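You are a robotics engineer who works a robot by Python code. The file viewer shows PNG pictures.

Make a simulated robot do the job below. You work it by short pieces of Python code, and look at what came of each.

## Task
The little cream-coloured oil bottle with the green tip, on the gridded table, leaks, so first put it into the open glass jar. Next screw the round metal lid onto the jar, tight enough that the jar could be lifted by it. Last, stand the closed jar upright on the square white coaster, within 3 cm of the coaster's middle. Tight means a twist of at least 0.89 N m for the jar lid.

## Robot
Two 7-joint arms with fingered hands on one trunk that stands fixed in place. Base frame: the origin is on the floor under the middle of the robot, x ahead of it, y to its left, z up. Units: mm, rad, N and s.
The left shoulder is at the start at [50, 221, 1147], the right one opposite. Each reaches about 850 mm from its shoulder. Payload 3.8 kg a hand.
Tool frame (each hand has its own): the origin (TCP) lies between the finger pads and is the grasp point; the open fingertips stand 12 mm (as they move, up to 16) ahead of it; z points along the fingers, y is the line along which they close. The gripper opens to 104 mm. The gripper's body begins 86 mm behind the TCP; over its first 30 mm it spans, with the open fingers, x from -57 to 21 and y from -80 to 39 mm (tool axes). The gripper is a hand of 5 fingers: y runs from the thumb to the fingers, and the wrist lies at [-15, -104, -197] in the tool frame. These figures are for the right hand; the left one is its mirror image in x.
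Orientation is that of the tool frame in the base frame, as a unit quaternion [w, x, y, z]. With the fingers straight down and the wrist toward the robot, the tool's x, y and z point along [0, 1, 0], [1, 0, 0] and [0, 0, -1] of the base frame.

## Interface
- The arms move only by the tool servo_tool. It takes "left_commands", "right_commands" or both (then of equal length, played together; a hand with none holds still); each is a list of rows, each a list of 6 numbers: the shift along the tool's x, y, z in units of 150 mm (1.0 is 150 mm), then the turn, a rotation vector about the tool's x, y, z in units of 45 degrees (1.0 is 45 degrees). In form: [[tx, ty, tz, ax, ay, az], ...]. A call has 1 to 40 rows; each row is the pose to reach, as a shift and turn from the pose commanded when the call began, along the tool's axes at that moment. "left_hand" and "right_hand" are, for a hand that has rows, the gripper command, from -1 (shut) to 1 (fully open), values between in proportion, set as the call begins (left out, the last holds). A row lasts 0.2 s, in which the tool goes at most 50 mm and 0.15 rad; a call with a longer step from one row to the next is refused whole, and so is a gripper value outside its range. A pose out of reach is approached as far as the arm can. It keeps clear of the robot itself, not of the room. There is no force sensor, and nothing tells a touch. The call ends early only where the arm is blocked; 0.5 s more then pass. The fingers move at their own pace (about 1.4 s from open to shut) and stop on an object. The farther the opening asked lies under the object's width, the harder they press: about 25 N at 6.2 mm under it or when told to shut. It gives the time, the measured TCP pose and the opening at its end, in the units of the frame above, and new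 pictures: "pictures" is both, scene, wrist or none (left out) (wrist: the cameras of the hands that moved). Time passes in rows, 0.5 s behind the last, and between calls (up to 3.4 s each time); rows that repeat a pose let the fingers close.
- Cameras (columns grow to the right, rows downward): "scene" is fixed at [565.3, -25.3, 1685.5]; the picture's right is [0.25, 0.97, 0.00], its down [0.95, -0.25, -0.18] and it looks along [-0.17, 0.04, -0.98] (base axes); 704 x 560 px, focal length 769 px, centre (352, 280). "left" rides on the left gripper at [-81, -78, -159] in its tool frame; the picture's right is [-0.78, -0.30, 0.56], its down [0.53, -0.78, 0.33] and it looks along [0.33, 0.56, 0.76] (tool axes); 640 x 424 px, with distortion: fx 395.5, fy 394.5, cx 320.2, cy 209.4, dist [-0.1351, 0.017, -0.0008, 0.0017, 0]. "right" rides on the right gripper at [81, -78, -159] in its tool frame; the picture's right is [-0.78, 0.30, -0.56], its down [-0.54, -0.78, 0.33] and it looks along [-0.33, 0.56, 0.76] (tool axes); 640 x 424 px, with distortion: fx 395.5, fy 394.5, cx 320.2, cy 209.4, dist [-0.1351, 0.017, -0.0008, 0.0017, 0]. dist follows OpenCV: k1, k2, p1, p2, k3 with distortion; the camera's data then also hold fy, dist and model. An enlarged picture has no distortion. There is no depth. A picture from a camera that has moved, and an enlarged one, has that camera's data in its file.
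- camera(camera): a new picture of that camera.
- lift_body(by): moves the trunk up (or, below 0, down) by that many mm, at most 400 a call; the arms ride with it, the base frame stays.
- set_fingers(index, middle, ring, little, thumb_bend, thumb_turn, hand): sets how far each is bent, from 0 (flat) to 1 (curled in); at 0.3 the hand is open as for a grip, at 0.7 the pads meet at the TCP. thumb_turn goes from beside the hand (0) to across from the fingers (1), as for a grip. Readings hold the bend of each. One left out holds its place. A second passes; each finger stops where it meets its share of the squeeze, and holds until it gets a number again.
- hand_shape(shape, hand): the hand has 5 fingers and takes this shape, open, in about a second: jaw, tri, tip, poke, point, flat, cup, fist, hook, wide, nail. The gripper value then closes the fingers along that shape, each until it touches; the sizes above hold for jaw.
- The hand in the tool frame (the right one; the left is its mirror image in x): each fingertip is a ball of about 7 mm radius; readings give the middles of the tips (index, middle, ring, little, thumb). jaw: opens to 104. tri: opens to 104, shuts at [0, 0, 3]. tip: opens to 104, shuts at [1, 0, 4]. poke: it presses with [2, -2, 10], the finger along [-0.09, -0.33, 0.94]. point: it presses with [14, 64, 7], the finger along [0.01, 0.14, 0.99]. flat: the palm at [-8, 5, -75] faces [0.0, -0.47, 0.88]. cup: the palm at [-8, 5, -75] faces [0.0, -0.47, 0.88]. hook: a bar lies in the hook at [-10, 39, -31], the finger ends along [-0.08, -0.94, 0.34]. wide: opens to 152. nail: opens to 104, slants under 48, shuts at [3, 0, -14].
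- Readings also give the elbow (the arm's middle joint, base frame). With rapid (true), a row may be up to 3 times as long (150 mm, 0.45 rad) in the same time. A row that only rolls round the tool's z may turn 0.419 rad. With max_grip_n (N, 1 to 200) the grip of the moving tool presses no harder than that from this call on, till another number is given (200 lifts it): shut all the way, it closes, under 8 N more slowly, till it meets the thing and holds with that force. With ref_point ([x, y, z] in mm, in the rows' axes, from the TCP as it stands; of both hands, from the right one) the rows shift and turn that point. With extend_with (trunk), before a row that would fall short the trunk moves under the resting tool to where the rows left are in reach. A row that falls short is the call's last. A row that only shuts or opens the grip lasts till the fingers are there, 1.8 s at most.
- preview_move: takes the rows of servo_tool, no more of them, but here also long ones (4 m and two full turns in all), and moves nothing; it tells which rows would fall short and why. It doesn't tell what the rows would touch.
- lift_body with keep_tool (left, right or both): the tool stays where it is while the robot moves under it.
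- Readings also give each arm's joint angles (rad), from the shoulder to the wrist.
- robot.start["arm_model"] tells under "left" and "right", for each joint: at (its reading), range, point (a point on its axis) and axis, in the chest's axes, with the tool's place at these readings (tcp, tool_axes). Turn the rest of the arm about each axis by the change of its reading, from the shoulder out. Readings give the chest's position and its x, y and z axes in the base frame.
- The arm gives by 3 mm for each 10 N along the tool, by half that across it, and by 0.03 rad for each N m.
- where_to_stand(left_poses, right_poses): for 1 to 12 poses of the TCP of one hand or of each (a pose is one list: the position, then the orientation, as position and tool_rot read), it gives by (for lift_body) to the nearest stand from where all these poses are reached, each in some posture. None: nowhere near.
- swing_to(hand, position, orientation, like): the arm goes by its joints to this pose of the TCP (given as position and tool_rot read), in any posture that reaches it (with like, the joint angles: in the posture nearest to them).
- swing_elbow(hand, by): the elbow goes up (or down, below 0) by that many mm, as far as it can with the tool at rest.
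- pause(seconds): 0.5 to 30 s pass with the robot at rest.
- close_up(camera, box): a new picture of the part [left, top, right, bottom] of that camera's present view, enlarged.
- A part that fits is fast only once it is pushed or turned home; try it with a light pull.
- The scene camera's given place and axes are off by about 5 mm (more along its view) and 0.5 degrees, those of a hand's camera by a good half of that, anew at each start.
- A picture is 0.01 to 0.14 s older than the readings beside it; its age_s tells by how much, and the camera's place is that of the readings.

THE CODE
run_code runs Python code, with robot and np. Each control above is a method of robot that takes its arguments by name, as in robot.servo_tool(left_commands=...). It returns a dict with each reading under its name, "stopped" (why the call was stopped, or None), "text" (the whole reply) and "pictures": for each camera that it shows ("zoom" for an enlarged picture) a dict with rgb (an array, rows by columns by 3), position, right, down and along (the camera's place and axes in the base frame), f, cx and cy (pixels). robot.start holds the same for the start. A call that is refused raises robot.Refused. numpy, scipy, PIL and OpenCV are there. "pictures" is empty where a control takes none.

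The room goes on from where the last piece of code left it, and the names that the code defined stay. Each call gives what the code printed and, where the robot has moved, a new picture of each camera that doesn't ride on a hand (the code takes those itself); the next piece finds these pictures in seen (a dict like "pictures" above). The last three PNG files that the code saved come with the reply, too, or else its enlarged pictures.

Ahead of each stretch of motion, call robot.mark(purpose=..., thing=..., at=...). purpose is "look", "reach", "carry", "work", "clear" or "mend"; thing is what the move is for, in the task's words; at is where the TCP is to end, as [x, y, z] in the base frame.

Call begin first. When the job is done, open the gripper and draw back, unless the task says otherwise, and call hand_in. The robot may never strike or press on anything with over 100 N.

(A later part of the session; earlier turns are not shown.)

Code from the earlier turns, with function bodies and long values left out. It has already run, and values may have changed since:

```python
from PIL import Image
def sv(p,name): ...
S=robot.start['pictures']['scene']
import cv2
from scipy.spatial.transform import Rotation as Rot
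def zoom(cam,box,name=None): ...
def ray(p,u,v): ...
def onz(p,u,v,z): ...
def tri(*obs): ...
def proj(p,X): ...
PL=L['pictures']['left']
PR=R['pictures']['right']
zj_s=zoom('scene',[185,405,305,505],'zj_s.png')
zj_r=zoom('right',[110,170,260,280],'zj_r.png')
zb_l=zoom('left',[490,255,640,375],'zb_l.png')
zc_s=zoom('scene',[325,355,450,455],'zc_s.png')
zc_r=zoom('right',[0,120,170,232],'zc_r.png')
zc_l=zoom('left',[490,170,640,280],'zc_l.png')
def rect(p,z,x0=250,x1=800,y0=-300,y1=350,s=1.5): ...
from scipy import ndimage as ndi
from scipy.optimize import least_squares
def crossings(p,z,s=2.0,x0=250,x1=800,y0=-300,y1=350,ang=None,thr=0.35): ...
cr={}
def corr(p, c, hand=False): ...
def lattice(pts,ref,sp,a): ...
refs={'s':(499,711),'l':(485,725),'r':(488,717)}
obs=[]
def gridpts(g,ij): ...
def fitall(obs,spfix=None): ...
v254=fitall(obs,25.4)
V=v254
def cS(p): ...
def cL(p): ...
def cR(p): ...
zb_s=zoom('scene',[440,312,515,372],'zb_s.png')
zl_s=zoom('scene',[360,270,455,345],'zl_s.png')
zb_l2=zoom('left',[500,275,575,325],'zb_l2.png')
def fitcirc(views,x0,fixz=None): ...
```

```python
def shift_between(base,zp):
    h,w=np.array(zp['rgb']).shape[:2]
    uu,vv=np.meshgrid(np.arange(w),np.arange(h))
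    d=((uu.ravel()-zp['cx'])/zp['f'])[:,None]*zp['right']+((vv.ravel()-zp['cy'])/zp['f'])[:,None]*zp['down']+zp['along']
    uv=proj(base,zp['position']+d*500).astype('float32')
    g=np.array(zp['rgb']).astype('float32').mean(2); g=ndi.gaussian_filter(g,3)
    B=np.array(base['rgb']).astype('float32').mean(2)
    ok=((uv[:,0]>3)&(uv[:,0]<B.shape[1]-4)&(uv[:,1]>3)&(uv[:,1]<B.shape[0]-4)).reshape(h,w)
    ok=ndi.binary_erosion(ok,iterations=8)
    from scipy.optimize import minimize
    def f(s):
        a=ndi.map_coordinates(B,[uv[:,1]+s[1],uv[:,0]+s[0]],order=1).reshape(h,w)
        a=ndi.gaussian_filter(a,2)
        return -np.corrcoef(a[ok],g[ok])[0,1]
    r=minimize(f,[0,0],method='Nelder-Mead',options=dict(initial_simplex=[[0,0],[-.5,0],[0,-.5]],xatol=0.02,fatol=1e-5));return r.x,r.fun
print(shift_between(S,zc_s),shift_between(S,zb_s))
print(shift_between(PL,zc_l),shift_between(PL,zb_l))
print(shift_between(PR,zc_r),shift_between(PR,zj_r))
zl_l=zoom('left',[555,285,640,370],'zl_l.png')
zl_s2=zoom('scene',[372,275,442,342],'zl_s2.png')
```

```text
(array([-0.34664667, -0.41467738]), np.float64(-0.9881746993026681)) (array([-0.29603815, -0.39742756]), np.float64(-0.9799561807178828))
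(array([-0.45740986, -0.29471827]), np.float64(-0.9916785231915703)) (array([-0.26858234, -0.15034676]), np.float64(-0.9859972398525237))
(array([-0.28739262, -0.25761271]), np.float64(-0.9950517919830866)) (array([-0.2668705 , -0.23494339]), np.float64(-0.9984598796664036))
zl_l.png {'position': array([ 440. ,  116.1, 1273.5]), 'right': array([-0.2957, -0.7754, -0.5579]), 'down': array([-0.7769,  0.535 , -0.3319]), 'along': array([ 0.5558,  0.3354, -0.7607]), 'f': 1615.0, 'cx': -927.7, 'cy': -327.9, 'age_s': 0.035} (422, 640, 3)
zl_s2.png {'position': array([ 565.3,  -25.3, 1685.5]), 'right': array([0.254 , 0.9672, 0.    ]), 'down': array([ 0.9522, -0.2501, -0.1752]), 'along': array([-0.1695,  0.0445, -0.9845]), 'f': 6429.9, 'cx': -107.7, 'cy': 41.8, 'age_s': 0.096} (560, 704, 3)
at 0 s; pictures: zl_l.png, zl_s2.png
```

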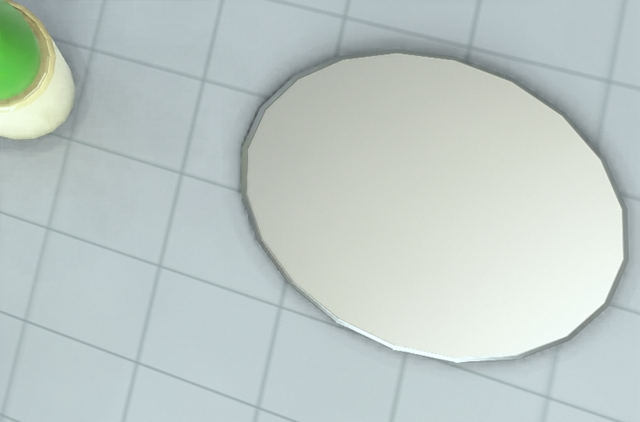

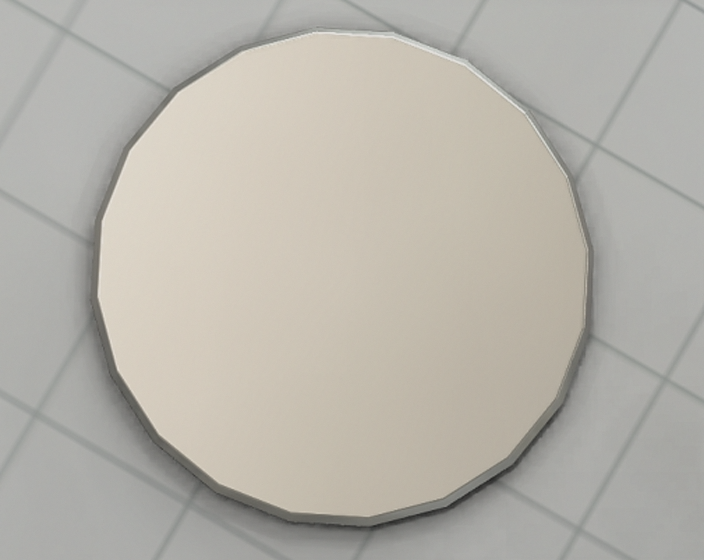

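```python
obs=[(n,p,ij,uv+0.5) for n,p,ij,uv in obs]
v=fitall(obs);v254=fitall(obs,25.4);V=v254
print(tri((cS(zc_s),159,58),(cR(zc_r),189,369)))
print(tri((cS(zc_s),596,95),(cR(zc_r),-2,172),(cL(zc_l),329,362)))
print(tri((cS(zc_s),567,539),(cR(zc_r),256,62),(cL(zc_l),249,108)))
print(tri((cS(zc_s),122,502),(cR(zc_r),418,239),(cL(zc_l),582,31)))
def topedge(p,seed,n=60,thr=None):
    im=np.array(p['rgb']).astype(float).mean(2);im=ndi.gaussian_filter(im,0.7);out=[]
    for a in np.linspace(0,2*np.pi,n,endpoint=False):
        t=np.arange(60,300,0.25);u=seed[0]+t*np.cos(a);w=seed[1]+t*np.sin(a)
        pr=ndi.map_coordinates(im,[w,u],order=1,mode='nearest');g=np.gradient(pr)*4
        i=np.argmax(np.abs(g)>6)
        j=i+np.argmax(np.abs(g[i:i+10]))
        if g[j]<0: out.append((u[j]+.5,w[j]+.5))
    return out
e1=topedge(zl_s2,(342,274));e2=topedge(zl_l,(436,206))
print(len(e1),len(e2))
lid=fitcirc([(cS(zl_s2),e1),(cL(zl_l),e2)],[450,70,35,755])
print('tip',tri((cS(zb_s),402,237),(cL(zb_l2),251,154)))
print('rim outer');fitcirc([(cS(zj_s),[(325,113),(383,122),(432,152),(459,176),(490,230),(501,290),(494,350),(468,405),(420,450),(360,474),(305,478),(255,465),(185,414),(155,355),(146,295),(155,235),(185,178),(250,128)]),(cR(zj_r),[(240,155),(246,122),(270,88),(305,70),(345,66),(385,77),(422,105),(446,142),(454,180),(445,218),(420,250),(365,267),(325,263),(285,243),(252,203)])],[570,-160,35,830])
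zj_r2=zoom('right',[135,180,225,270],'zj_r2.png')
im=np.array(zj_r2['rgb']).astype(float);im=np.clip((im-100)*2.5,0,255);Image.fromarray(im.astype('uint8')).resize((1280,844),Image.BICUBIC).save('zj_r2.png')
```

```text
cost 55.74777277932018 rms 0.17425185985841798 g [609.52  -57.555 742.581   0.784  25.273] sd [2.516 1.465 5.967 0.002 0.246]
[[-3.1461  3.9051 12.2014 -0.0036 -0.0055 -0.0041]
 [-1.2405  1.7567 -0.6102 -0.      0.0036  0.003 ]
 [ 0.8099 -0.191  -0.9136 -0.0006  0.0013 -0.003 ]]
cost 55.87966218184908 rms 0.17436291961789446 g [610.559 -57.84  739.638   0.784  25.4  ] sd [1.503 1.358 1.714 0.002 0.001]
[[-3.0675  4.3005 10.3752 -0.0038 -0.0055 -0.0041]
 [-1.5577  1.9899 -0.1166 -0.0001  0.0035  0.003 ]
 [ 1.049   0.187  -0.6738 -0.0008  0.0015 -0.0032]]
(array([510.2, -17.5, 745.1]), [0.1, 0.1])
(array([541.6,  71. , 743.3]), [0.5, 0.5, 0.8])
(array([629.8,  40.4, 742.8]), [0.4, 0.3, 0.1])
(array([598.7, -48.1, 743.4]), [0.4, 0.4, 0.4])
52 52
[458.3  62.4  35.6 742.5] rms 0.21
tip (array([521.5, 126.8, 831.9]), [0.1, 0.1])
rim outer
[ 580.4 -158.8   33.7  843.4] rms 0.42
zj_r2.png {'position': array([ 374.5, -121.1, 1279.5]), 'right': array([ 0.297 , -0.7762,  0.5562]), 'down': array([-0.7762, -0.5355, -0.3328]), 'along': array([ 0.5562, -0.3328, -0.7616]), 'f': 1785.4, 'cx': 970.9, 'cy': 137.2, 'age_s': 0.017} (422, 640, 3)
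at 0 s; pictures: zj_r2.png
```

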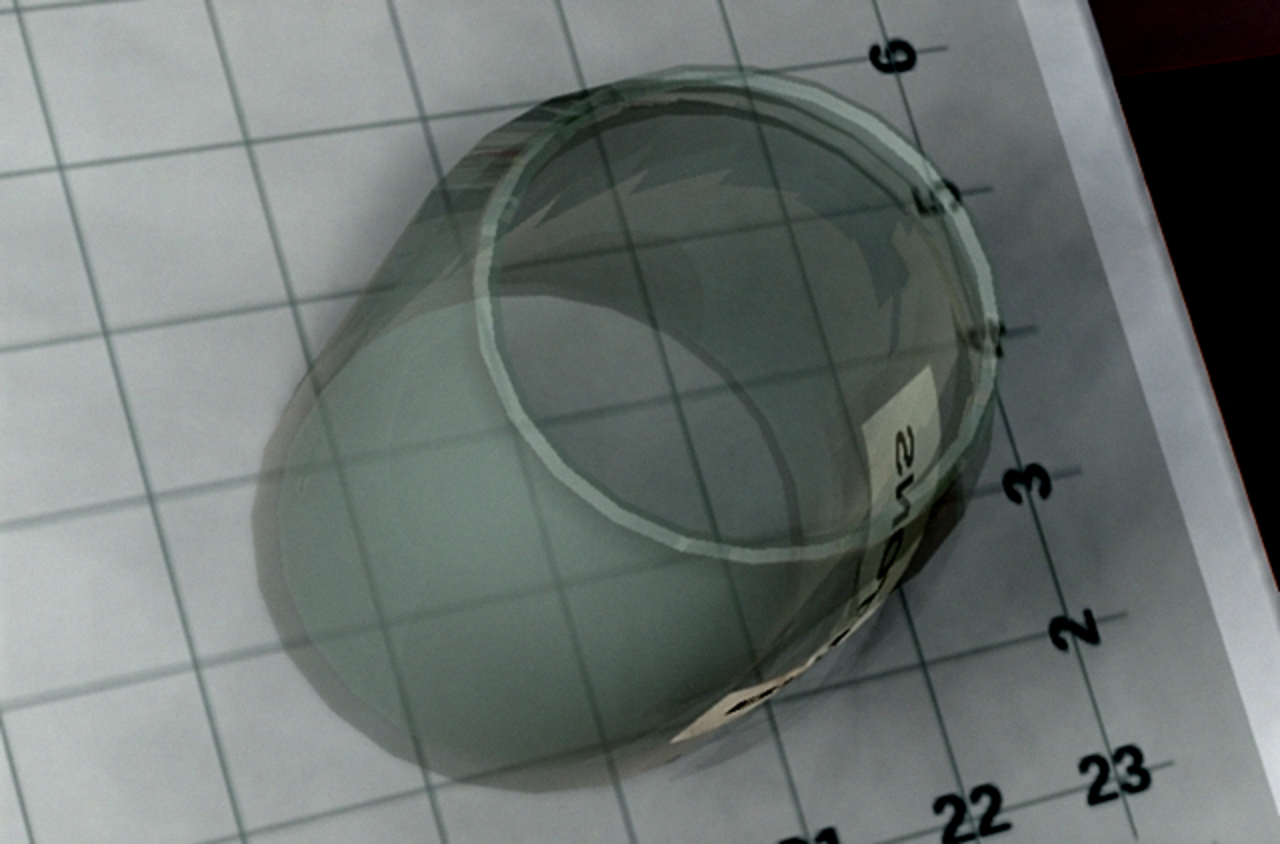

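```python
vs=[(316,32),(395,36),(466,66),(526,115),(569,180),(588,251),(584,330),(562,403),(511,456),(445,500),(372,517),(294,513),(219,484),(161,434),(118,371),(99,297),(102,220),(130,149),(178,92),(244,50)]
vl=[(401,53),(460,62),(517,83),(566,118),(601,161),(622,211),(623,260),(606,303),(572,335),(521,355),(459,357),(395,346),(338,320),(291,282),(260,236),(246,190),(248,148),(264,109),(298,78),(345,59)]
A=np.array([onz(cS(zl_s2),*q,745) for q in vs]);B=np.array([onz(cL(zl_l),*q,745) for q in vl])
for i,a in enumerate(A):
    j=np.linalg.norm(B-a,axis=1).argmin();print(i,j,tri((cS(zl_s2),*vs[i]),(cL(zl_l),*vl[j])))
for nm,p in (('a',zl_s2),('b',zl_l)):
    Image.fromarray(np.array(p['rgb']).astype('uint8')).resize((p['rgb'].shape[1]*2,p['rgb'].shape[0]*2),Image.BICUBIC).save(nm+'.png')
```

```text
0 9 (array([423.1,  67.5, 746.1]), [0.3, 0.3])
1 10 (array([426.8,  78.5, 747.5]), [0.2, 0.2])
2 11 (array([433.2,  87.9, 743. ]), [0.1, 0.1])
3 12 (array([442.2,  94.7, 741.6]), [0.1, 0.1])
4 13 (array([453.2,  98.3, 741.8]), [0.0, 0.0])
5 14 (array([464.6,  97.8, 745.6]), [0.2, 0.2])
6 15 (array([475.4,  94.1, 744.6]), [0.0, 0.0])
7 16 (array([484.4,  88. , 743.3]), [0.5, 0.5])
8 17 (array([490.5,  79. , 744.8]), [0.1, 0.1])
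9 18 (array([494.1,  68. , 743.7]), [0.1, 0.1])
10 19 (array([493.8,  56.9, 745. ]), [0.3, 0.3])
11 0 (array([490.2,  46. , 744.4]), [0.5, 0.5])
12 1 (array([483.3,  36.8, 742.7]), [0.5, 0.5])
13 2 (array([474.3,  30.4, 744.1]), [0.5, 0.5])
14 3 (array([463.6,  26.9, 741.8]), [0.3, 0.3])
15 4 (array([452.6,  27.1, 741.8]), [0.1, 0.1])
16 5 (array([441.8,  30.6, 741.1]), [0.1, 0.1])
17 6 (array([432.8,  37.2, 741.8]), [0.1, 0.1])
18 7 (array([426.4,  46. , 743. ]), [0.0, 0.0])
19 8 (array([423.3,  56.5, 747.4]), [0.2, 0.2])
at 0 s; pictures: a.png, b.png
```

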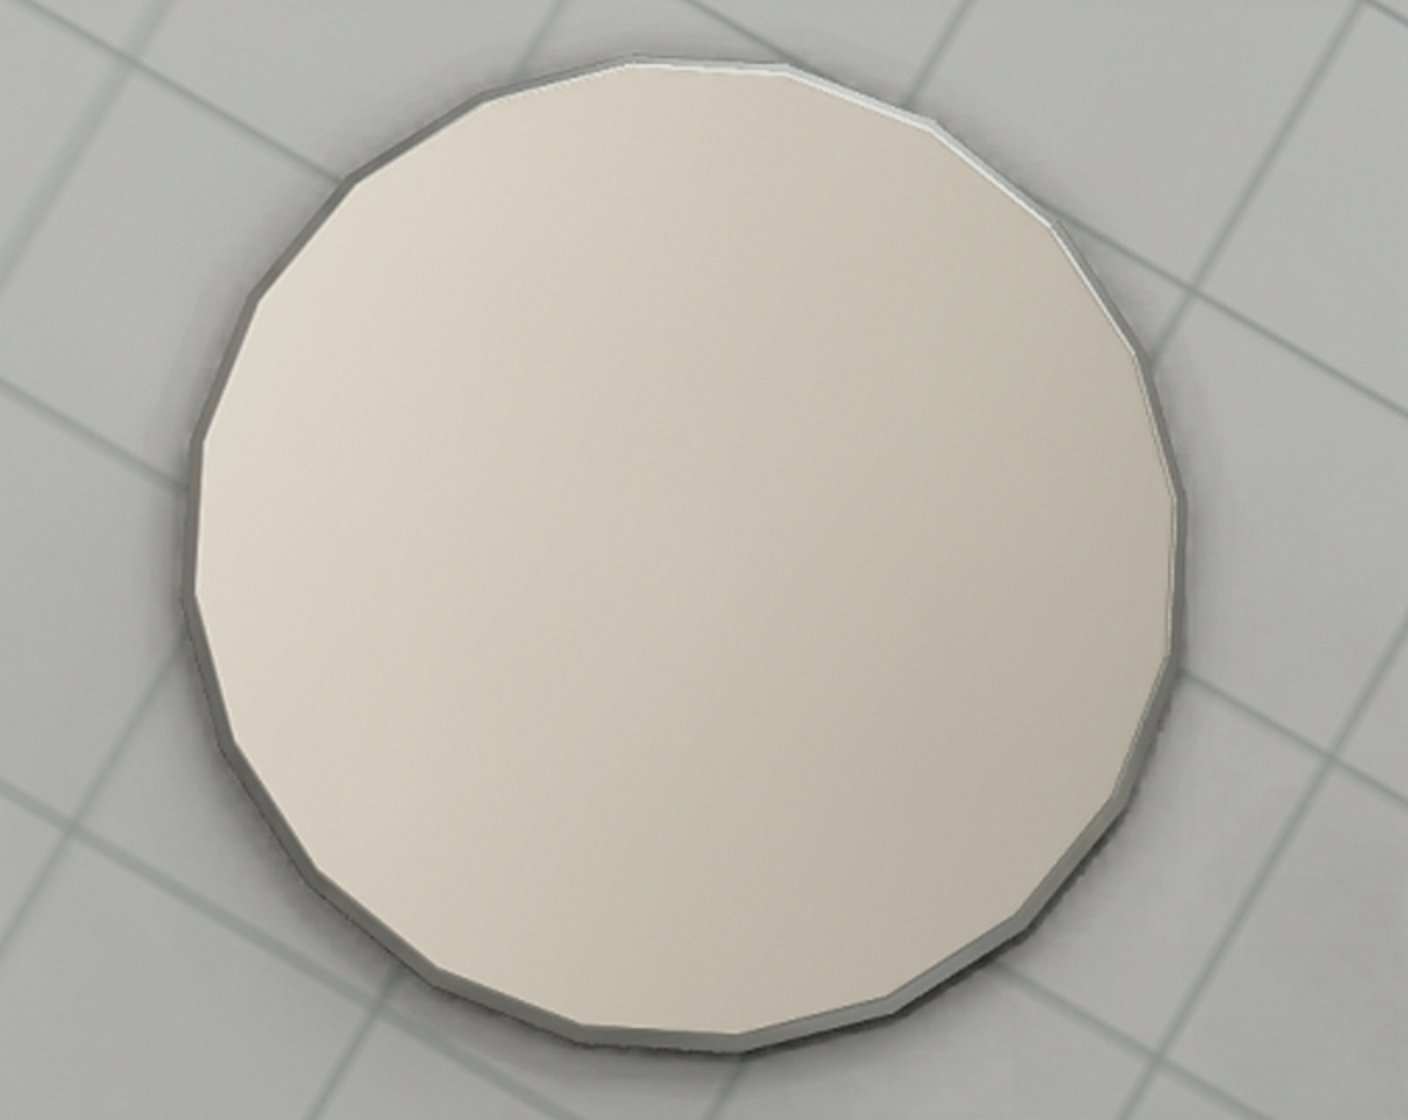

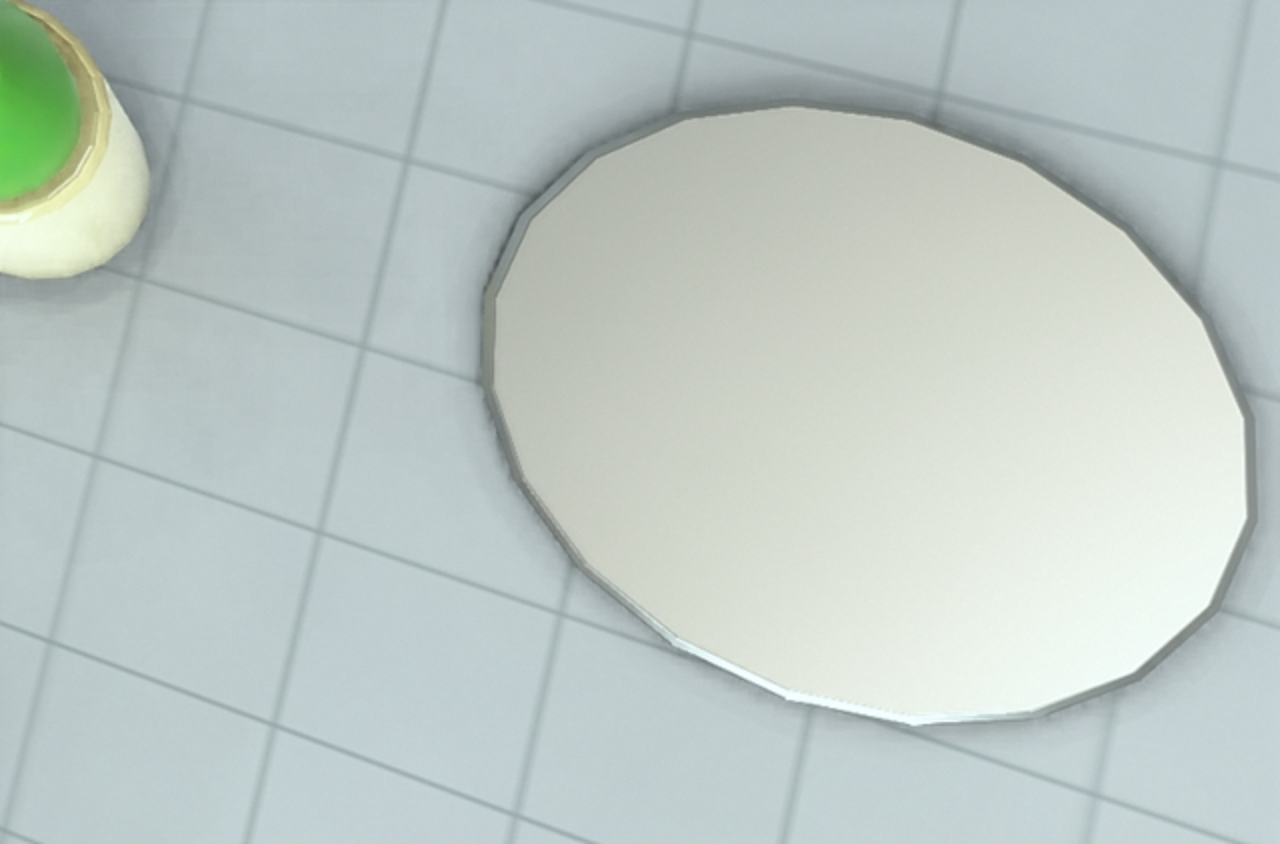

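```python
ga=[(1188,290),(1327,757),(1155,1060),(383,992),(72,828),(133,68),(1366,3)]
gb=[(408,160),(362,345),(322,533),(562,612),(1218,162),(1095,797),(690,37),(945,98),(272,723),(517,813)]
for q in ga: print(onz(cS(zl_s2),q[0]/2,q[1]/2,739.6).round(1))
print()
for q in gb: print(onz(cL(zl_l),q[0]/2,q[1]/2,739.6).round(1))
print(proj(cR(PR),[[458,62,745],[521,127,790]]))
```

```text
[448.8 103.5 739.6]
[484.7 104.1 739.6]
[502.9  86.  739.6]
[484.1  32.9 739.6]
[466.8  14.  739.6]
[413.4  32.6 739.6]
[431.4 122.  739.6]

[503.1  86.1 739.6]
[485.3 104.3 739.6]
[467.2 121.7 739.6]
[449.3 103.5 739.6]
[467.1  14.  739.6]
[413.1  68.1 739.6]
[502.7  50.  739.6]
[484.7  31.9 739.6]
[449.7 140.1 739.6]
[431.4 121.5 739.6]
[[-42.10742584 220.54691692]
 [-59.12492998 132.27402577]]
at 0 s; pictures: none, as the robot has not moved
```

```python
AM=robot.start['arm_model']
ST=robot.start
def chestT(st):
    return np.array(st['chest position']),np.array(st['chest axes']).T
def fk(h,q,ch):
    m=AM[h];Rm=np.eye(3);t=np.zeros(3);pts=[];axs=[]
    for i in range(7):
        a=np.array(m['axis'][i]);a=a/np.linalg.norm(a);p=np.array(m['point'][i])
        pts.append(Rm@p+t);axs.append(Rm@a)
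        Ri=Rot.from_rotvec(a*(q[i]-m['at'][i])).as_matrix()
        t=t+Rm@(p-Ri@p);Rm=Rm@Ri
    P=Rm@np.array(m['tcp'])+t;A=Rm@np.array(m['tool_axes']).T
    c,C=ch
    return C@P+c,C@A,np.array(pts)@C.T+c
CH=chestT(ST)
print(fk('left',ST['left_joint angles'],CH))
def Rdown(psi,):
    a=np.radians(psi);y=np.array([np.cos(a),np.sin(a),0]);z=np.array([0,0,-1.]);return np.array([np.cross(y,z),y,z]).T
def quat(Rm):
    q=Rot.from_matrix(Rm).as_quat();return [float(q[3]),float(q[0]),float(q[1]),float(q[2])]
def Rq(q): return Rot.from_quat([q[1],q[2],q[3],q[0]]).as_matrix()
def ik(h,P,Rm,ch,q0):
    lo,hi=np.array(AM[h]['range']).T
    def res(q):
        p,A,_=fk(h,q,ch)
        return np.r_[p-P,Rot.from_matrix(A@Rm.T).as_rotvec()*200,(q-q0)*0.5]
    r=least_squares(res,np.clip(q0,lo+1e-3,hi-1e-3),bounds=(lo,hi));return r.x,np.linalg.norm(r.fun[:6])
JAR=np.array([580.4,-158.8]);BOT=np.array([521.5,126.9]);LID=np.array([458.3,62.4]);COA=np.array([570.1,11.5])
for h in ('left','right'):
    for sg in (1,-1):
        q=np.array(ST[h+'_joint angles'])
        for psi in range(0,181,15):
            psi=sg*psi+(-30 if h=='left' else 0)
            q,e=ik(h,np.r_[JAR,848],Rdown(psi),CH,q)
            print(h,psi,round(e,1),q.round(2),fk(h,q,CH)[2][3].round())
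            if e>10:break
for a,b in ((20,-90),(40,-110),(60,-130)):
    print(a,b,robot.where_to_stand(left_poses=[list(map(float,np.r_[JAR,848]))+quat(Rdown(p)) for p in (a,(a+b)/2,b)])['text'])
```

```text
(array([ 518.0183164 ,  198.8326665 , 1111.99513337]), array([[-0.0004245 ,  1.00000915, -0.00012249],
       [ 0.99999986,  0.00036589,  0.00047765],
       [ 0.00046059, -0.00012233, -1.00000915]]), array([[  49.5008    ,  152.80794   , 1145.39633   ],
       [  49.487     ,  221.80794   , 1145.39633   ],
       [ 113.25626703,  272.42648491, 1113.08502824],
       [ 280.74746311,  379.95365809, 1058.01074805],
       [ 341.53051647,  334.93056649, 1136.55757012],
       [ 413.61752785,  213.65943235, 1309.21745176],
       [ 446.74746959,  213.67935237, 1265.2984977 ]]))
left -30 0.0 [ 1.12 -0.12 -1.    1.12  0.46 -1.2   0.47] [296. 163. 998.]
left -15 0.0 [ 1.11 -0.17 -1.02  1.1   0.3  -1.3   0.76] [292. 147. 999.]
left 0 0.0 [ 1.13 -0.25 -1.03  1.02  0.17 -1.41  1.01] [ 289.  124. 1006.]
left 15 0.0 [ 1.17 -0.36 -1.03  0.86  0.09 -1.5   1.24] [ 284.   95. 1022.]
left 30 4.3 [ 1.48 -0.4  -1.57  0.67  0.72 -1.49  1.66] [ 300.   81. 1087.]
left 45 22.5 [ 1.49 -0.4  -1.57  0.67  0.75 -1.58  1.88] [ 300.   81. 1088.]
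left -30 0.0 [ 1.12 -0.12 -1.    1.12  0.46 -1.2   0.47] [296. 163. 998.]
left -45 0.0 [ 1.13 -0.1  -0.97  1.08  0.66 -1.13  0.13] [ 300.  169. 1002.]
left -60 0.0 [ 1.16 -0.12 -0.92  0.97  0.86 -1.12 -0.25] [ 304.  165. 1010.]
left -75 0.0 [ 1.22 -0.18 -0.86  0.78  1.04 -1.16 -0.65] [ 308.  148. 1028.]
left -90 0.0 [ 1.37 -0.33 -0.76  0.38  1.17 -1.23 -1.1 ] [ 311.  109. 1074.]
left -105 16.1 [ 1.45 -0.39 -0.75  0.19  1.27 -1.29 -1.43] [ 309.   93. 1099.]
right 0 0.0 [ 0.92  0.69 -0.86  1.76  0.55 -1.33  0.8 ] [ 232. -388.  989.]
right 15 0.0 [ 0.93  0.74 -0.85  1.74  0.74 -1.19  0.51] [ 227. -401.  996.]
right 30 0.0 [ 0.94  0.76 -0.83  1.68  0.95 -1.11  0.16] [ 226. -405. 1001.]
right 45 0.0 [ 0.96  0.74 -0.81  1.58  1.17 -1.11 -0.22] [ 231. -402. 1003.]
right 60 0.0 [ 1.    0.69 -0.79  1.45  1.35 -1.19 -0.59] [ 243. -390. 1005.]
right 75 0.0 [ 1.05  0.62 -0.79  1.3   1.47 -1.32 -0.91] [ 260. -373. 1009.]
right 90 0.0 [ 1.13  0.54 -0.8   1.12  1.54 -1.48 -1.21] [ 279. -352. 1018.]
right 105 0.0 [ 1.22  0.44 -0.84  0.92  1.56 -1.63 -1.5 ] [ 300. -325. 1034.]
right 120 0.0 [ 1.33  0.32 -0.9   0.67  1.55 -1.77 -1.8 ] [ 320. -290. 1055.]
right 135 0.4 [ 1.49  0.09 -0.99  0.2   1.48 -1.88 -2.23] [ 339. -222. 1098.]
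right 150 9.7 [ 1.52  0.06 -1.14  0.19  1.52 -1.93 -2.45] [ 339. -210. 1100.]
right 165 15.4 [ 1.54  0.02 -1.32  0.19  1.57 -1.97 -2.68] [ 339. -198. 1102.]
right 0 0.0 [ 0.92  0.69 -0.86  1.76  0.55 -1.33  0.8 ] [ 232. -388.  989.]
right -15 0.0 [ 0.93  0.61 -0.88  1.75  0.41 -1.5   1.05] [ 242. -369.  981.]
right -30 0.0 [ 0.95  0.52 -0.88  1.69  0.3  -1.67  1.26] [ 254. -346.  976.]
right -45 0.0 [ 0.97  0.42 -0.88  1.6   0.22 -1.83  1.45] [ 266. -320.  973.]
right -60 0.0 [ 1.    0.32 -0.87  1.48  0.16 -1.96  1.62] [ 277. -292.  974.]
right -75 0.0 [ 1.23  0.35 -1.16  1.33  0.5  -2.01  2.02] [ 307. -295. 1025.]
right -90 0.0 [ 1.41  0.3  -1.38  1.16  0.81 -2.01  2.31] [ 325. -279. 1064.]
right -105 0.0 [ 1.5   0.22 -1.51  0.96  1.03 -2.01  2.52] [ 335. -255. 1085.]
right -120 0.0 [ 1.55  0.12 -1.59  0.73  1.21 -2.01  2.67] [ 339. -225. 1096.]
right -135 0.0 [ 1.56 -0.03 -1.65  0.38  1.35 -2.01  2.75] [ 337. -181. 1099.]
right -150 8.1 [ 1.57 -0.1  -1.69  0.19  1.49 -2.01  2.89] [ 333. -162. 1100.]
right -165 17.1 [ 1.58 -0.15 -2.57  0.03  2.47 -1.99  3.  ] [ 330. -162. 1082.]
20 -90 by: None
40 -110 by: None
60 -130 by: None
at 0 s; pictures: scene
```

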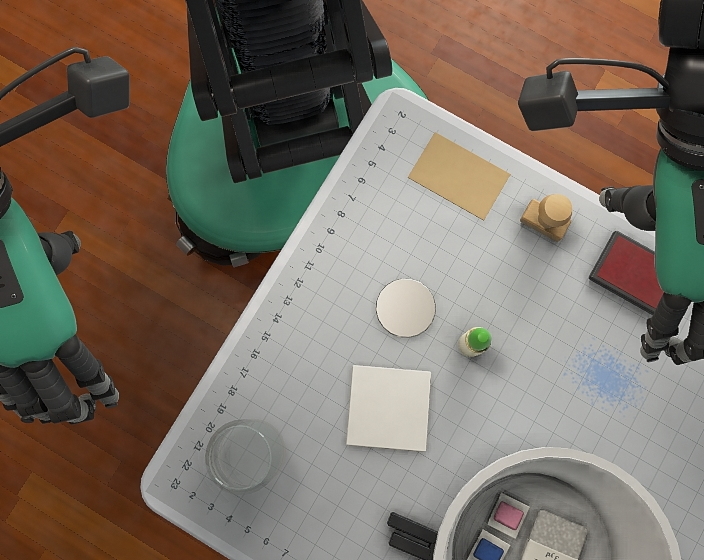

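```python
from scipy.spatial.transform import Slerp
CMD={h:(np.array(ST[h+'_position'],float),Rdown(0)) for h in ('left','right')}
def torow(h,P,Rm,base=None):
    P0,R0=base or CMD[h]
    return [float(x) for x in np.r_[R0.T@(np.array(P)-P0)/150,Rot.from_matrix(R0.T@Rm).as_rotvec()/(np.pi/4)]]
def prev(h,poses):
    r=robot.preview_move(**{h+'_commands':[torow(h,*p) for p in poses]});print(r['text']);return r
def Rside(h,yaw,pitch=0,roll=0):
    # approach direction yaw (deg), pitched down by pitch about the finger-closing line
    a=np.radians(yaw);z=np.array([np.cos(a),np.sin(a),0]);x=np.array([0,0,1. if h=='right' else -1.]);y=np.cross(z,x)
    M=np.array([x,y,z]).T
    M=Rot.from_rotvec(np.cross(z,[0,0,-1.])*np.radians(pitch)).as_matrix()@M
    return M@Rot.from_rotvec([0,0,np.radians(roll)]).as_matrix()
J=np.r_[JAR,848]
print('left turn +');prev('left',[(np.r_[JAR,950],Rdown(-35))]+[(J,Rdown(p)) for p in (-35,-20,-10,0,10,20,30)])
print('left turn -');prev('left',[(np.r_[JAR,950],Rdown(-35))]+[(J,Rdown(p)) for p in (-35,-50,-60,-70,-80,-90,-100)])
print('right turn +');prev('right',[(np.r_[JAR,950],Rdown(0))]+[(J,Rdown(p)) for p in (0,30,60,75,90,105,120,135)])
print('right turn -');prev('right',[(np.r_[JAR,950],Rdown(0))]+[(J,Rdown(p)) for p in (0,-30,-45,-60,-75,-90,-105,-120)])
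print('right lid');prev('right',[(np.r_[LID,900],Rdown(60))]+[(np.r_[LID,755],Rdown(p)) for p in (60,75,90,105)])
print('right bottle');prev('right',[(np.r_[BOT,900],Rdown(35))]+[(np.r_[BOT,825],Rdown(p)) for p in (35,50,65)])
for yaw in (-20,-40,-60,-80,-100):
    Rm=Rside('left',yaw,0)
    print('left side',yaw);prev('left',[(np.r_[JAR,805]-Rm[:,2]*100+[0,0,60],Rm),(np.r_[JAR,805],Rm)])
```

```text
left turn +
every row is in reach
left fingertips at the last pose, as now bent (base frame): [[634.0, -135.0, 845.0], [626.0, -120.0, 844.0], [619.0, -105.0, 848.0], [609.0, -93.0, 867.0], [530.0, -189.0, 846.0]]
left turn -
left hand would fall short: row 8 (row 8: the arm is stretched; short by 2.0 mm and 0.122 rad; the last pose is in reach with the trunk moved by -150.0 mm; with extend_with the robot looks for a place from which the rows are in reach)
left fingertips at the last pose, as now bent (base frame): [[565.0, -215.0, 845.0], [581.0, -219.0, 844.0], [598.0, -223.0, 848.0], [613.0, -223.0, 867.0], [591.0, -101.0, 846.0]]
right turn +
every row is in reach
right fingertips at the last pose, as now bent (base frame): [[535.0, -122.0, 844.0], [547.0, -110.0, 843.0], [559.0, -98.0, 847.0], [571.0, -88.0, 866.0], [622.0, -201.0, 845.0]]
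right turn -
every row is in reach
right fingertips at the last pose, as now bent (base frame): [[557.0, -212.0, 844.0], [542.0, -205.0, 843.0], [527.0, -196.0, 847.0], [515.0, -187.0, 866.0], [610.0, -108.0, 845.0]]
right lid
every row is in reach
right fingertips at the last pose, as now bent (base frame): [[438.0, 117.0, 751.0], [454.0, 122.0, 750.0], [470.0, 126.0, 754.0], [485.0, 128.0, 773.0], [474.0, 5.0, 752.0]]
right bottle
every row is in reach
right fingertips at the last pose, as now bent (base frame): [[541.0, 182.0, 821.0], [557.0, 175.0, 820.0], [572.0, 168.0, 824.0], [585.0, 160.0, 843.0], [497.0, 73.0, 822.0]]
left side -20
left hand would fall short: row 1, 2 (row 1: joint 7 at its end (1 is at the shoulder); short by 11.0 mm and 0.052 rad; the last pose is in reach with the trunk moved by -100.0 mm; with extend_with the robot looks for a place from which the rows are in reach)
left fingertips at the last pose, as now bent (base frame): [[603.0, -106.0, 811.0], [605.0, -105.0, 794.0], [601.0, -103.0, 777.0], [582.0, -99.0, 762.0], [562.0, -215.0, 805.0]]
left side -40
left hand would fall short: row 2 (row 2: joint 7 at its end (1 is at the shoulder); short by 116.0 mm and 0.017 rad; another posture of the arm reaches the last pose; with extend_with the robot looks for a place from which the rows are in reach)
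left fingertips at the last pose, as now bent (base frame): [[620.0, -117.0, 811.0], [622.0, -116.0, 794.0], [619.0, -113.0, 777.0], [603.0, -103.0, 762.0], [544.0, -206.0, 805.0]]
left side -60
left hand would fall short: row 2 (row 2: the arm would meet the robot's body; short by 77.0 mm and 0.0 rad; another posture of the arm reaches the last pose; with extend_with the robot looks for a place from which the rows are in reach)
left fingertips at the last pose, as now bent (base frame): [[632.0, -133.0, 811.0], [634.0, -133.0, 794.0], [633.0, -129.0, 777.0], [621.0, -114.0, 762.0], [531.0, -190.0, 805.0]]
left side -80
every row is in reach
left fingertips at the last pose, as now bent (base frame): [[638.0, -152.0, 811.0], [640.0, -153.0, 794.0], [640.0, -149.0, 777.0], [634.0, -130.0, 762.0], [523.0, -171.0, 805.0]]
left side -100
every row is in reach
left fingertips at the last pose, as now bent (base frame): [[637.0, -172.0, 811.0], [638.0, -173.0, 794.0], [640.0, -169.0, 777.0], [640.0, -150.0, 762.0], [522.0, -151.0, 805.0]]
at 0 s; pictures: scene
```

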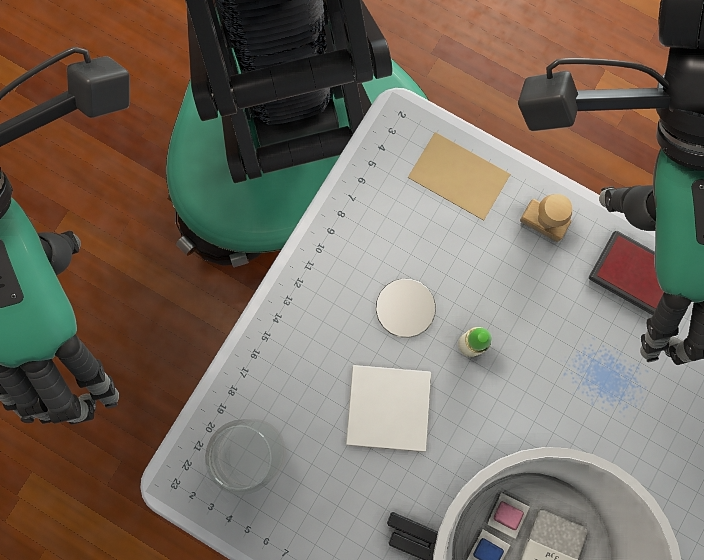

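```python
from scipy.interpolate import CubicSpline,PchipInterpolator
from scipy.spatial.transform import RotationSpline
def path(h,wps,v=36,w=0.125,n=None,start=None):
    # smooth path from the commanded pose through waypoints; returns poses per row
    P=[(start or CMD[h])[0]]+[np.array(p,float) for p,_ in wps];Rs=[(start or CMD[h])[1]]+[r for _,r in wps]
    c=[0]
    for i in range(1,len(P)):
        c.append(c[-1]+max(np.linalg.norm(P[i]-P[i-1])/v,Rot.from_matrix(Rs[i-1].T@Rs[i]).magnitude()/w,1e-3))
    c=np.array(c);fp=PchipInterpolator(c,np.array(P));fr=Slerp(c,Rot.from_matrix(np.array(Rs)))
    def mk(N):
        t=np.arange(1,N+1)/N;a=min(0.5,2.5/N);vm=1/(1-a)
        s=np.where(t<a,vm*t*t/2/a,np.where(t>1-a,1-vm*(1-t)**2/2/a,vm*(t-a/2)))
        s=np.clip(s*c[-1],0,c[-1]);return [(fp(x),fr([x]).as_matrix()[0]) for x in s]
    N=n or max(2,int(np.ceil(c[-1]+2)))
    while True:
        o=mk(N);pp=[(P[0],Rs[0])]+o
        if all(np.linalg.norm(a[0]-b[0])<48 and Rot.from_matrix(a[1].T@b[1]).magnitude()<(0.145 if w<0.15 else 0.41) for a,b in zip(pp,pp[1:])): return o
        N+=1
LAST=ST
def show(r,hs=('left','right')):
    print('t',r['time_s'],'stopped',r['stopped'])
    for h in hs:
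        if h+'_position' not in r: continue
        P=np.array(r[h+'_position']);Rm=Rq(r[h+'_tool_rot'])
        print(h,'pos',P,'err',(P-CMD[h][0]).round(1),'rot err(base)',Rot.from_matrix(Rm@CMD[h][1].T).as_rotvec().round(4),'grip',r[h+'_grip_width'])
        print('   bend',r[h+'_bend'],'tips',r[h+'_fingertips']);print('   q',r[h+'_joint angles'],'elbow',r[h+'_elbow'])
    print('chest',r.get('chest position'))
def go(left=None,right=None,lh=None,rh=None,**kw):
    global LAST
    n=max(len(left or []),len(right or []));a={}
    for h,ps,g in (('left',left,lh),('right',right,rh)):
        if ps:
            ps=ps+[ps[-1]]*(n-len(ps));a[h+'_commands']=[torow(h,*p) for p in ps]
            if g is not None:a[h+'_hand']=float(g)
    r=robot.servo_tool(**a,**kw);LAST=r
    for h,ps in (('left',left),('right',right)):
        if ps: CMD[h]=(np.array(ps[-1][0]),ps[-1][1])
    if r['stopped'] or 'short' in r['text']: print(r['text'])
    show(r);return r
def gv(mm,full=104): return mm/full*2-1
for yaw in (45,60,75):
    Rm=Rside('right',yaw,10);G=np.r_[JAR,794]
    ps=path('right',[(G-Rm[:,2]*110+[0,0,25],Rm),(G,Rm)])
    print(yaw,len(ps));prev('right',ps)
    print(' to coaster');R2=Rside('right',yaw+15,10);prev('right',ps[::2]+[(G,Rm),(G+[0,0,25],Rm),(np.r_[COA,820],R2),(np.r_[COA,798],R2),(np.r_[COA,798]-R2[:,2]*100,R2)])
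    q=np.array(ST['right_joint angles'])
    for p in ps: q,e=ik('right',p[0],p[1],CH,q)
    print(q.round(2),e,fk('right',q,CH)[2][[3,5]].round())
```

```text
45 18
every row is in reach
right fingertips at the last pose, as now bent (base frame): [[625.0, -197.0, 799.0], [624.0, -199.0, 782.0], [619.0, -204.0, 766.0], [603.0, -218.0, 754.0], [540.0, -116.0, 793.0]]
 to coaster
every row is in reach
right fingertips at the last pose, as now bent (base frame): [[573.0, -100.0, 820.0], [573.0, -102.0, 803.0], [570.0, -108.0, 787.0], [557.0, -125.0, 776.0], [471.0, -43.0, 814.0]]
[ 0.01  0.07 -0.04  1.68  0.69 -0.14  0.83] 5.932646422180305e-05 [[  41. -239.  853.]
 [ 367. -224.  813.]]
60 18
every row is in reach
right fingertips at the last pose, as now bent (base frame): [[633.0, -185.0, 799.0], [633.0, -187.0, 782.0], [629.0, -193.0, 766.0], [617.0, -210.0, 754.0], [531.0, -128.0, 793.0]]
 to coaster
every row is in reach
right fingertips at the last pose, as now bent (base frame): [[602.0, -95.0, 820.0], [602.0, -97.0, 803.0], [601.0, -104.0, 787.0], [593.0, -124.0, 776.0], [488.0, -67.0, 814.0]]
[ 0.1   0.03  0.13  1.58  1.38 -0.54  0.07] 4.8086428862576657e-05 [[  68. -232.  853.]
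 [ 392. -277.  814.]]
75 17
every row is in reach
right fingertips at the last pose, as now bent (base frame): [[638.0, -170.0, 799.0], [638.0, -172.0, 782.0], [636.0, -179.0, 766.0], [629.0, -199.0, 754.0], [524.0, -142.0, 793.0]]
 to coaster
every row is in reach
right fingertips at the last pose, as now bent (base frame): [[628.0, -83.0, 820.0], [629.0, -85.0, 803.0], [629.0, -92.0, 787.0], [627.0, -113.0, 776.0], [511.0, -85.0, 814.0]]
[ 0.24  0.12  0.16  1.39  1.54 -0.83 -0.05] 2.6016284153527212e-05 [[ 108. -261.  861.]
 [ 429. -322.  814.]]
at 0 s; pictures: scene
```

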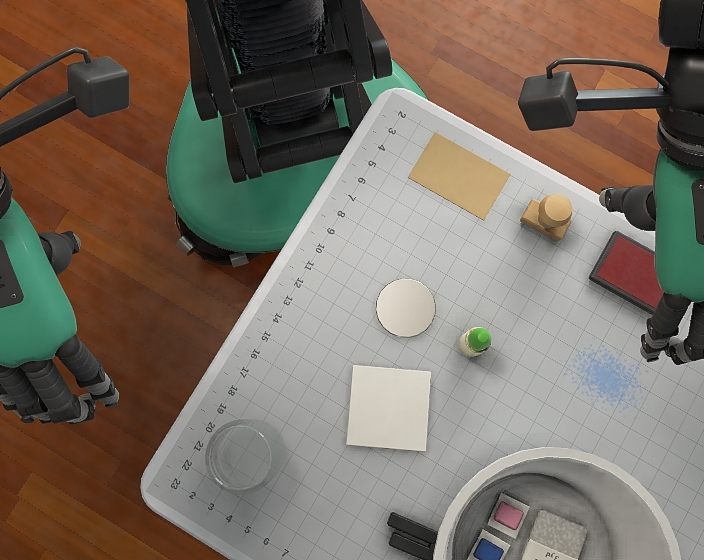

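```python
RJ=Rside('right',60,10);GJ=np.r_[JAR,794]
RB=Rdown(-30)
robot.mark(purpose='reach',thing='oil bottle (left hand); glass jar, to hold it (right hand)',at=[521.5,127.0,822.0])
r=robot.hand_shape(shape='tip',hand='left');show(r,['left'])
pr=path('right',[(GJ-RJ[:,2]*100+[0,0,15],RJ)])
pl=path('left',[(np.r_[BOT,885],RB)],n=len(pr))
r=go(left=pl,right=pr,lh=gv(56),pictures='wrist')
PL1=r['pictures']['left'];PR1=r['pictures']['right'];sv(PL1,'left.png');sv(PR1,'right.png')
```

```text
t 0.9 stopped None
left pos [ 518.4  198.2 1113.9] err [-0.1 -0.2  0. ] rot err(base) [0. 0. 0.] grip 103.2
   bend [0.31, 0.9, 0.92, 0.92, 0.3, 0.97] tips [[0.2, 58.7, 3.6], [8.9, -4.0, -42.7], [24.9, -8.3, -50.4], [36.4, -9.0, -54.6], [0.0, -59.0, 2.2]]
   q [1.243, 0.616, -0.454, 1.944, 0.815, -2.011, 0.644] elbow [283.1, 377.5, 1058.2]
chest [10.2, 0.7, 1150.8]
t 4.1 stopped None
left pos [523.4 125.8 885. ] err [ 1.9 -1.1  0. ] rot err(base) [-0.0017 -0.001   0.0028] grip 55.7
   bend [0.48, 0.93, 0.95, 0.96, 0.49, 1.0] tips [[-0.2, 35.4, 4.5], [8.4, -3.4, -47.2], [25.4, -6.5, -54.5], [36.5, -7.9, -61.2], [-0.4, -36.4, 2.7]]
   q [0.796, 0.73, -0.67, 1.958, 0.834, -1.319, 0.286] elbow [208.5, 402.2, 978.4]
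right pos [ 529.9 -244.2  825. ] err [-1.3 -0.1 -1.4] rot err(base) [ 0.0005  0.0006 -0.0025] grip 103.7
   bend [0.3, 0.3, 0.3, 0.3, 0.3, 0.97] tips [[5.9, 58.2, 2.2], [-10.4, 59.1, 4.2], [-28.7, 59.7, 0.4], [-42.7, 57.0, -18.9], [0.2, -58.9, 2.5]]
   q [-0.103, 0.45, 0.086, 1.754, 1.763, -0.4, 0.124] elbow [14.5, -352.4, 886.4]
chest [10.3, 0.7, 1150.7]
at 4 s; pictures: scene, left.png, right.png
```

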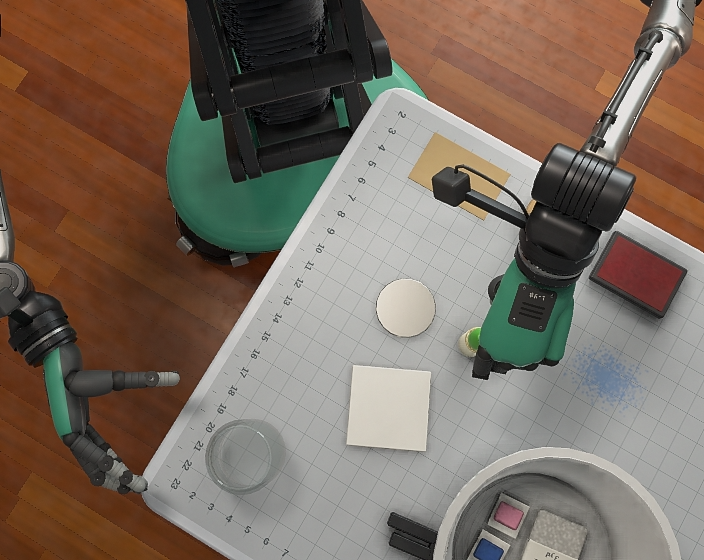

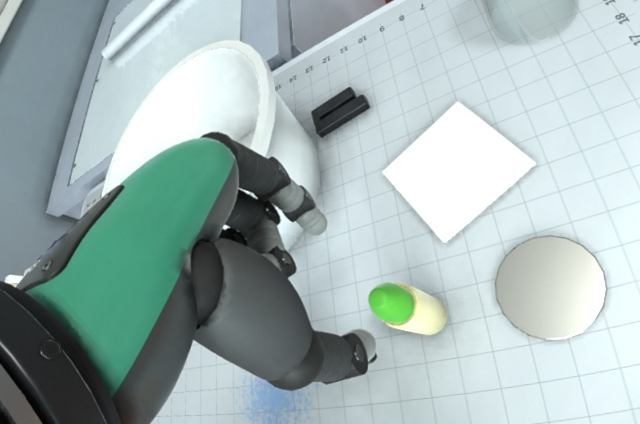

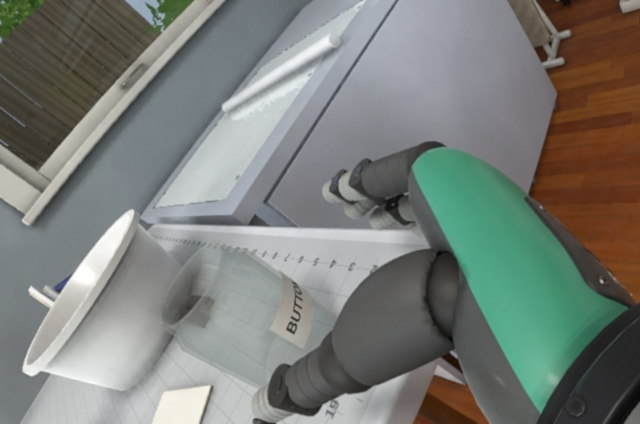

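```python
def addgrid(n,p,cf,g,maxd=330):
    q=cf(p);pts,im=crossings(q,g[2],ang=np.radians(45))
    a,sp=g[3],g[4];A=np.array([[np.cos(a),np.sin(a)],[-np.sin(a),np.cos(a)]]).T*sp
    pts=pts[np.linalg.norm(pts[:,:2]-q['position'][:2],axis=1)<maxd]
    ij=np.linalg.solve(A,(pts[:,:2]-g[:2]).T).T;r=np.round(ij);m=np.linalg.norm(ij-r,axis=1)*sp<5
    r=r[m];pts=pts[m];m=np.ones(len(r),bool)
    for t in (2.5,1.5,1.0,0.8):
        H=np.linalg.lstsq(np.c_[r[m],np.ones(m.sum()),r[m]**2,r[m,0]*r[m,1]],pts[m,:2],rcond=None)[0]
        m=np.linalg.norm(np.c_[r,np.ones(len(r)),r**2,r[:,0]*r[:,1]]@H-pts[:,:2],axis=1)<t
    print('points',m.sum(),'mean off',(pts[m]-gridpts(g,r[m])).mean(0).round(2))
    return (n,p,r[m],proj(q,pts[m])+0.5)
obs.append(addgrid('l',PL1,cL,V[:5]))
v=fitall(obs);v254=fitall(obs,25.4)
zb1=zoom('left',[355,265,460,350],'zb1.png')
zj1=zoom('right',[145,225,335,415],'zj1.png')
zl1=zoom('left',[485,225,615,350],'zl1.png')
```

```text
points 108 mean off [1.33 0.06 0.  ]
cost 82.50414742013331 rms 0.19072883904682714 g [611.809 -59.678 738.166   0.785  25.455] sd [0.556 0.652 1.716 0.002 0.025]
[[-4.2014  5.343   9.53   -0.0042 -0.0059 -0.0046]
 [-0.4227  0.7194 -0.0334  0.0002  0.0034  0.0035]
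 [ 2.3229  0.6952  0.4254 -0.0006  0.0021 -0.0038]]
cost 85.02671227478348 rms 0.19353733862651906 g [611.315 -59.103 739.215   0.784  25.4  ] sd [0.51  0.599 1.65  0.002 0.001]
[[-3.8847  5.1092 10.5955 -0.0041 -0.0058 -0.0045]
 [-0.7406  0.7616 -0.246   0.      0.0036  0.0037]
 [ 1.8234  0.404   0.3737 -0.0005  0.0019 -0.0036]]
zb1.png {'position': array([ 414.9,   94.5, 1044.7]), 'right': array([-0.6426, -0.5272, -0.5561]), 'down': array([-0.4084,  0.8497, -0.3335]), 'along': array([ 0.6483,  0.0128, -0.7613]), 'f': 1853.3, 'cx': -100.7, 'cy': -262.2, 'age_s': 0.015} (422, 640, 3)
zj1.png {'position': array([ 391.3, -328.7,  932.7]), 'right': array([-0.0877, -0.7394, -0.6676]), 'down': array([-0.5559,  0.5924, -0.5831]), 'along': array([ 0.8266,  0.32  , -0.4629]), 'f': 809.4, 'cx': 497.8, 'cy': -32.1, 'age_s': 0.031} (422, 640, 3)
zl1.png {'position': array([ 414.9,   94.5, 1044.7]), 'right': array([-0.6426, -0.5272, -0.5561]), 'down': array([-0.4084,  0.8497, -0.3335]), 'along': array([ 0.6483,  0.0128, -0.7613]), 'f': 1187.4, 'cx': -423.5, 'cy': -48.3, 'age_s': 0.015} (422, 640, 3)
at 4 s; pictures: zb1.png, zj1.png, zl1.png
```

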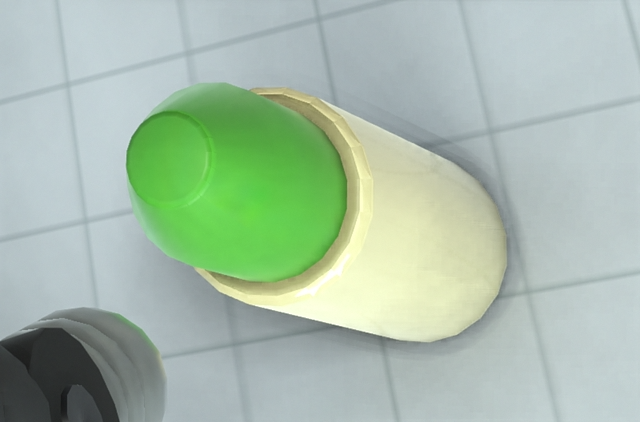

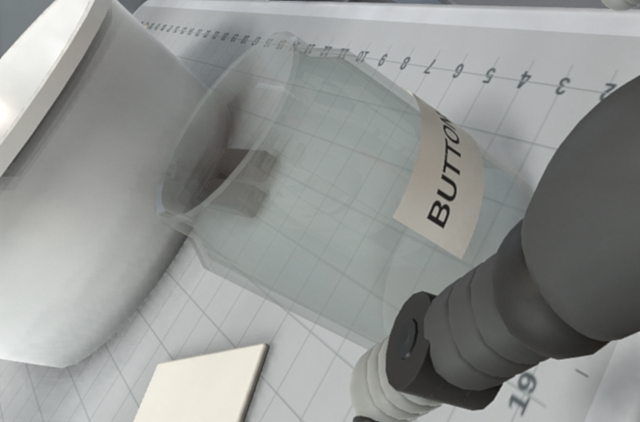

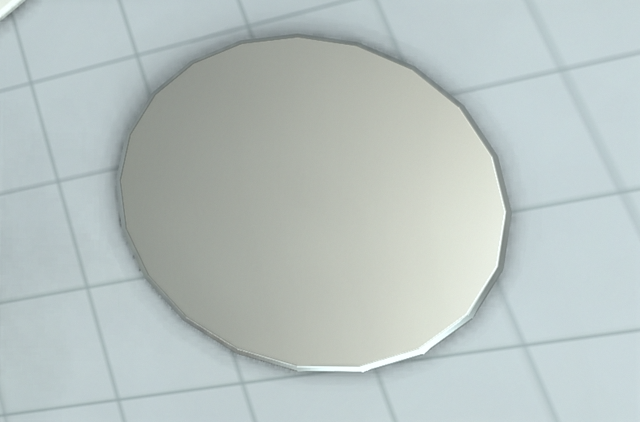

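```python
V=v254
def rect(p,z,x0=250,x1=800,y0=-300,y1=350,s=1.5):
    xs=np.arange(x0,x1,1/s);ys=np.arange(y0,y1,1/s)
    Y,X=np.meshgrid(ys,xs);W=np.c_[X.ravel(),Y.ravel(),np.full(X.size,z)]
    return sample(p,W,X.shape,0.0)
def sample(p,W,shape,off=0.5):
    uv=(proj(p,W)-off).astype('float32')
    d=W-p['position'];c=d@p['along']/np.linalg.norm(d,axis=1);uv[c<0.55]=-10
    return cv2.remap(np.array(p['rgb']).astype('uint8'),uv[:,0].reshape(shape),uv[:,1].reshape(shape),cv2.INTER_CUBIC)
def sideview(p,C,z0,z1,hw=60,s=8,name='side.png',gain=None,circles=()):
    d=np.r_[C,0]-np.r_[p['position'][:2],0];d/=np.linalg.norm(d);e=np.array([d[1],-d[0],0])
    us=np.arange(-hw,hw,1/s);zs=np.arange(z1,z0,-1/s);U,Z=np.meshgrid(us,zs)
    W=np.r_[C,0]+U.ravel()[:,None]*e+Z.ravel()[:,None]*np.array([0,0,1.])
    im=sample(p,W,U.shape)
    if gain: im=np.clip((im.astype(float)-gain[0])*gain[1],0,255).astype('uint8')
    im=np.ascontiguousarray(im)
    for z in range(int(np.ceil(z0/10)*10),int(z1),10):
        y=int((z1-z)*s);cv2.line(im,(0,y),(25,y),(255,0,0),1);cv2.putText(im,str(z),(28,y+4),0,0.4,(255,0,0),1)
    for u in range(-int(hw//10*10),int(hw),10):
        x=int((u+hw)*s);cv2.line(im,(x,0),(x,15),(255,0,0),1);cv2.putText(im,str(u),(x-8,28),0,0.4,(255,0,0),1)
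    for (cx,cy,cz,rr) in circles:
        for a in np.linspace(0,2*np.pi,48,endpoint=False):
            X=np.array([cx+rr*np.cos(a),cy+rr*np.sin(a),cz]);o=p['position']
            t=((np.r_[C,0]-o)@d)/((X-o)@d);Y=o+t*(X-o)
            cv2.circle(im,(int(round(((Y-np.r_[C,0])@e+hw)*s)),int(round((z1-Y[2])*s))),1,(255,0,0),-1)
    Image.fromarray(im).save(name)
print('tip',tri((cS(zb_s),402,237),(cL(zb_l2),251,154),(cL(zb1),171,159)))
print('ring');ring=fitcirc([(cS(zb_s),[(350,140),(308,149),(273,172),(247,210),(236,265),(247,310),(283,353),(325,378),(372,384),(420,368),(460,335)]),(cL(zb1),[(283,88),(318,98),(346,121),(366,156),(373,197),(366,236),(346,271),(315,297),(277,307),(243,302),(215,288)])],[520,130,15,790])
print('rim outer');rim=fitcirc([(cS(zj_s),[(325,113),(383,122),(432,152),(459,176),(490,230),(501,290),(494,350),(468,405),(420,450),(360,474),(305,478),(255,465),(185,414),(155,355),(146,295),(155,235),(185,178),(250,128)]),(cR(zj_r),[(240,155),(246,122),(270,88),(305,70),(345,66),(385,77),(422,105),(446,142),(454,180),(445,218),(420,250),(365,267),(325,263),(285,243),(252,203)])],[570,-160,35,830])
zj1b=zoom('right',[150,235,255,355])
sideview(cR(zj1),rim[:2],720,880,s=6,name='side.png',gain=(70,2.2),circles=[(rim[0],rim[1],rim[3],rim[2]),(rim[0],rim[1],740,40)])
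sideview(cR(zj1b),rim[:2],800,870,hw=50,s=11,name='side2.png',gain=(70,2.2))
im=np.array(zb1['rgb']).astype('uint8').copy()
for z,rr in ((832,6.5),(820,12.4),(805,12.4)):
    a=np.linspace(0,2*np.pi,40);
    for u,w in proj(cL(zb1),np.c_[ring[0]+rr*np.cos(a),ring[1]+rr*np.sin(a),np.full(40,z)]): cv2.circle(im,(int(u),int(w)),1,(255,0,0),-1)
Image.fromarray(im).save('b.png')
```

```text
tip (array([522.1, 125.5, 830.4]), [0.3, 0.1, 0.2])
ring
[522.  125.5  14.9 799.6] rms 0.1
rim outer
[ 581.2 -160.1   33.7  843. ] rms 0.41
None {'position': array([ 391.3, -328.7,  932.7]), 'right': array([-0.0877, -0.7394, -0.6676]), 'down': array([-0.5559,  0.5924, -0.5831]), 'along': array([ 0.8266,  0.32  , -0.4629]), 'f': 1309.4, 'cx': 724.6, 'cy': -85.5, 'age_s': 0.031} (422, 640, 3)
at 4 s; pictures: side.png, side2.png, b.png
```

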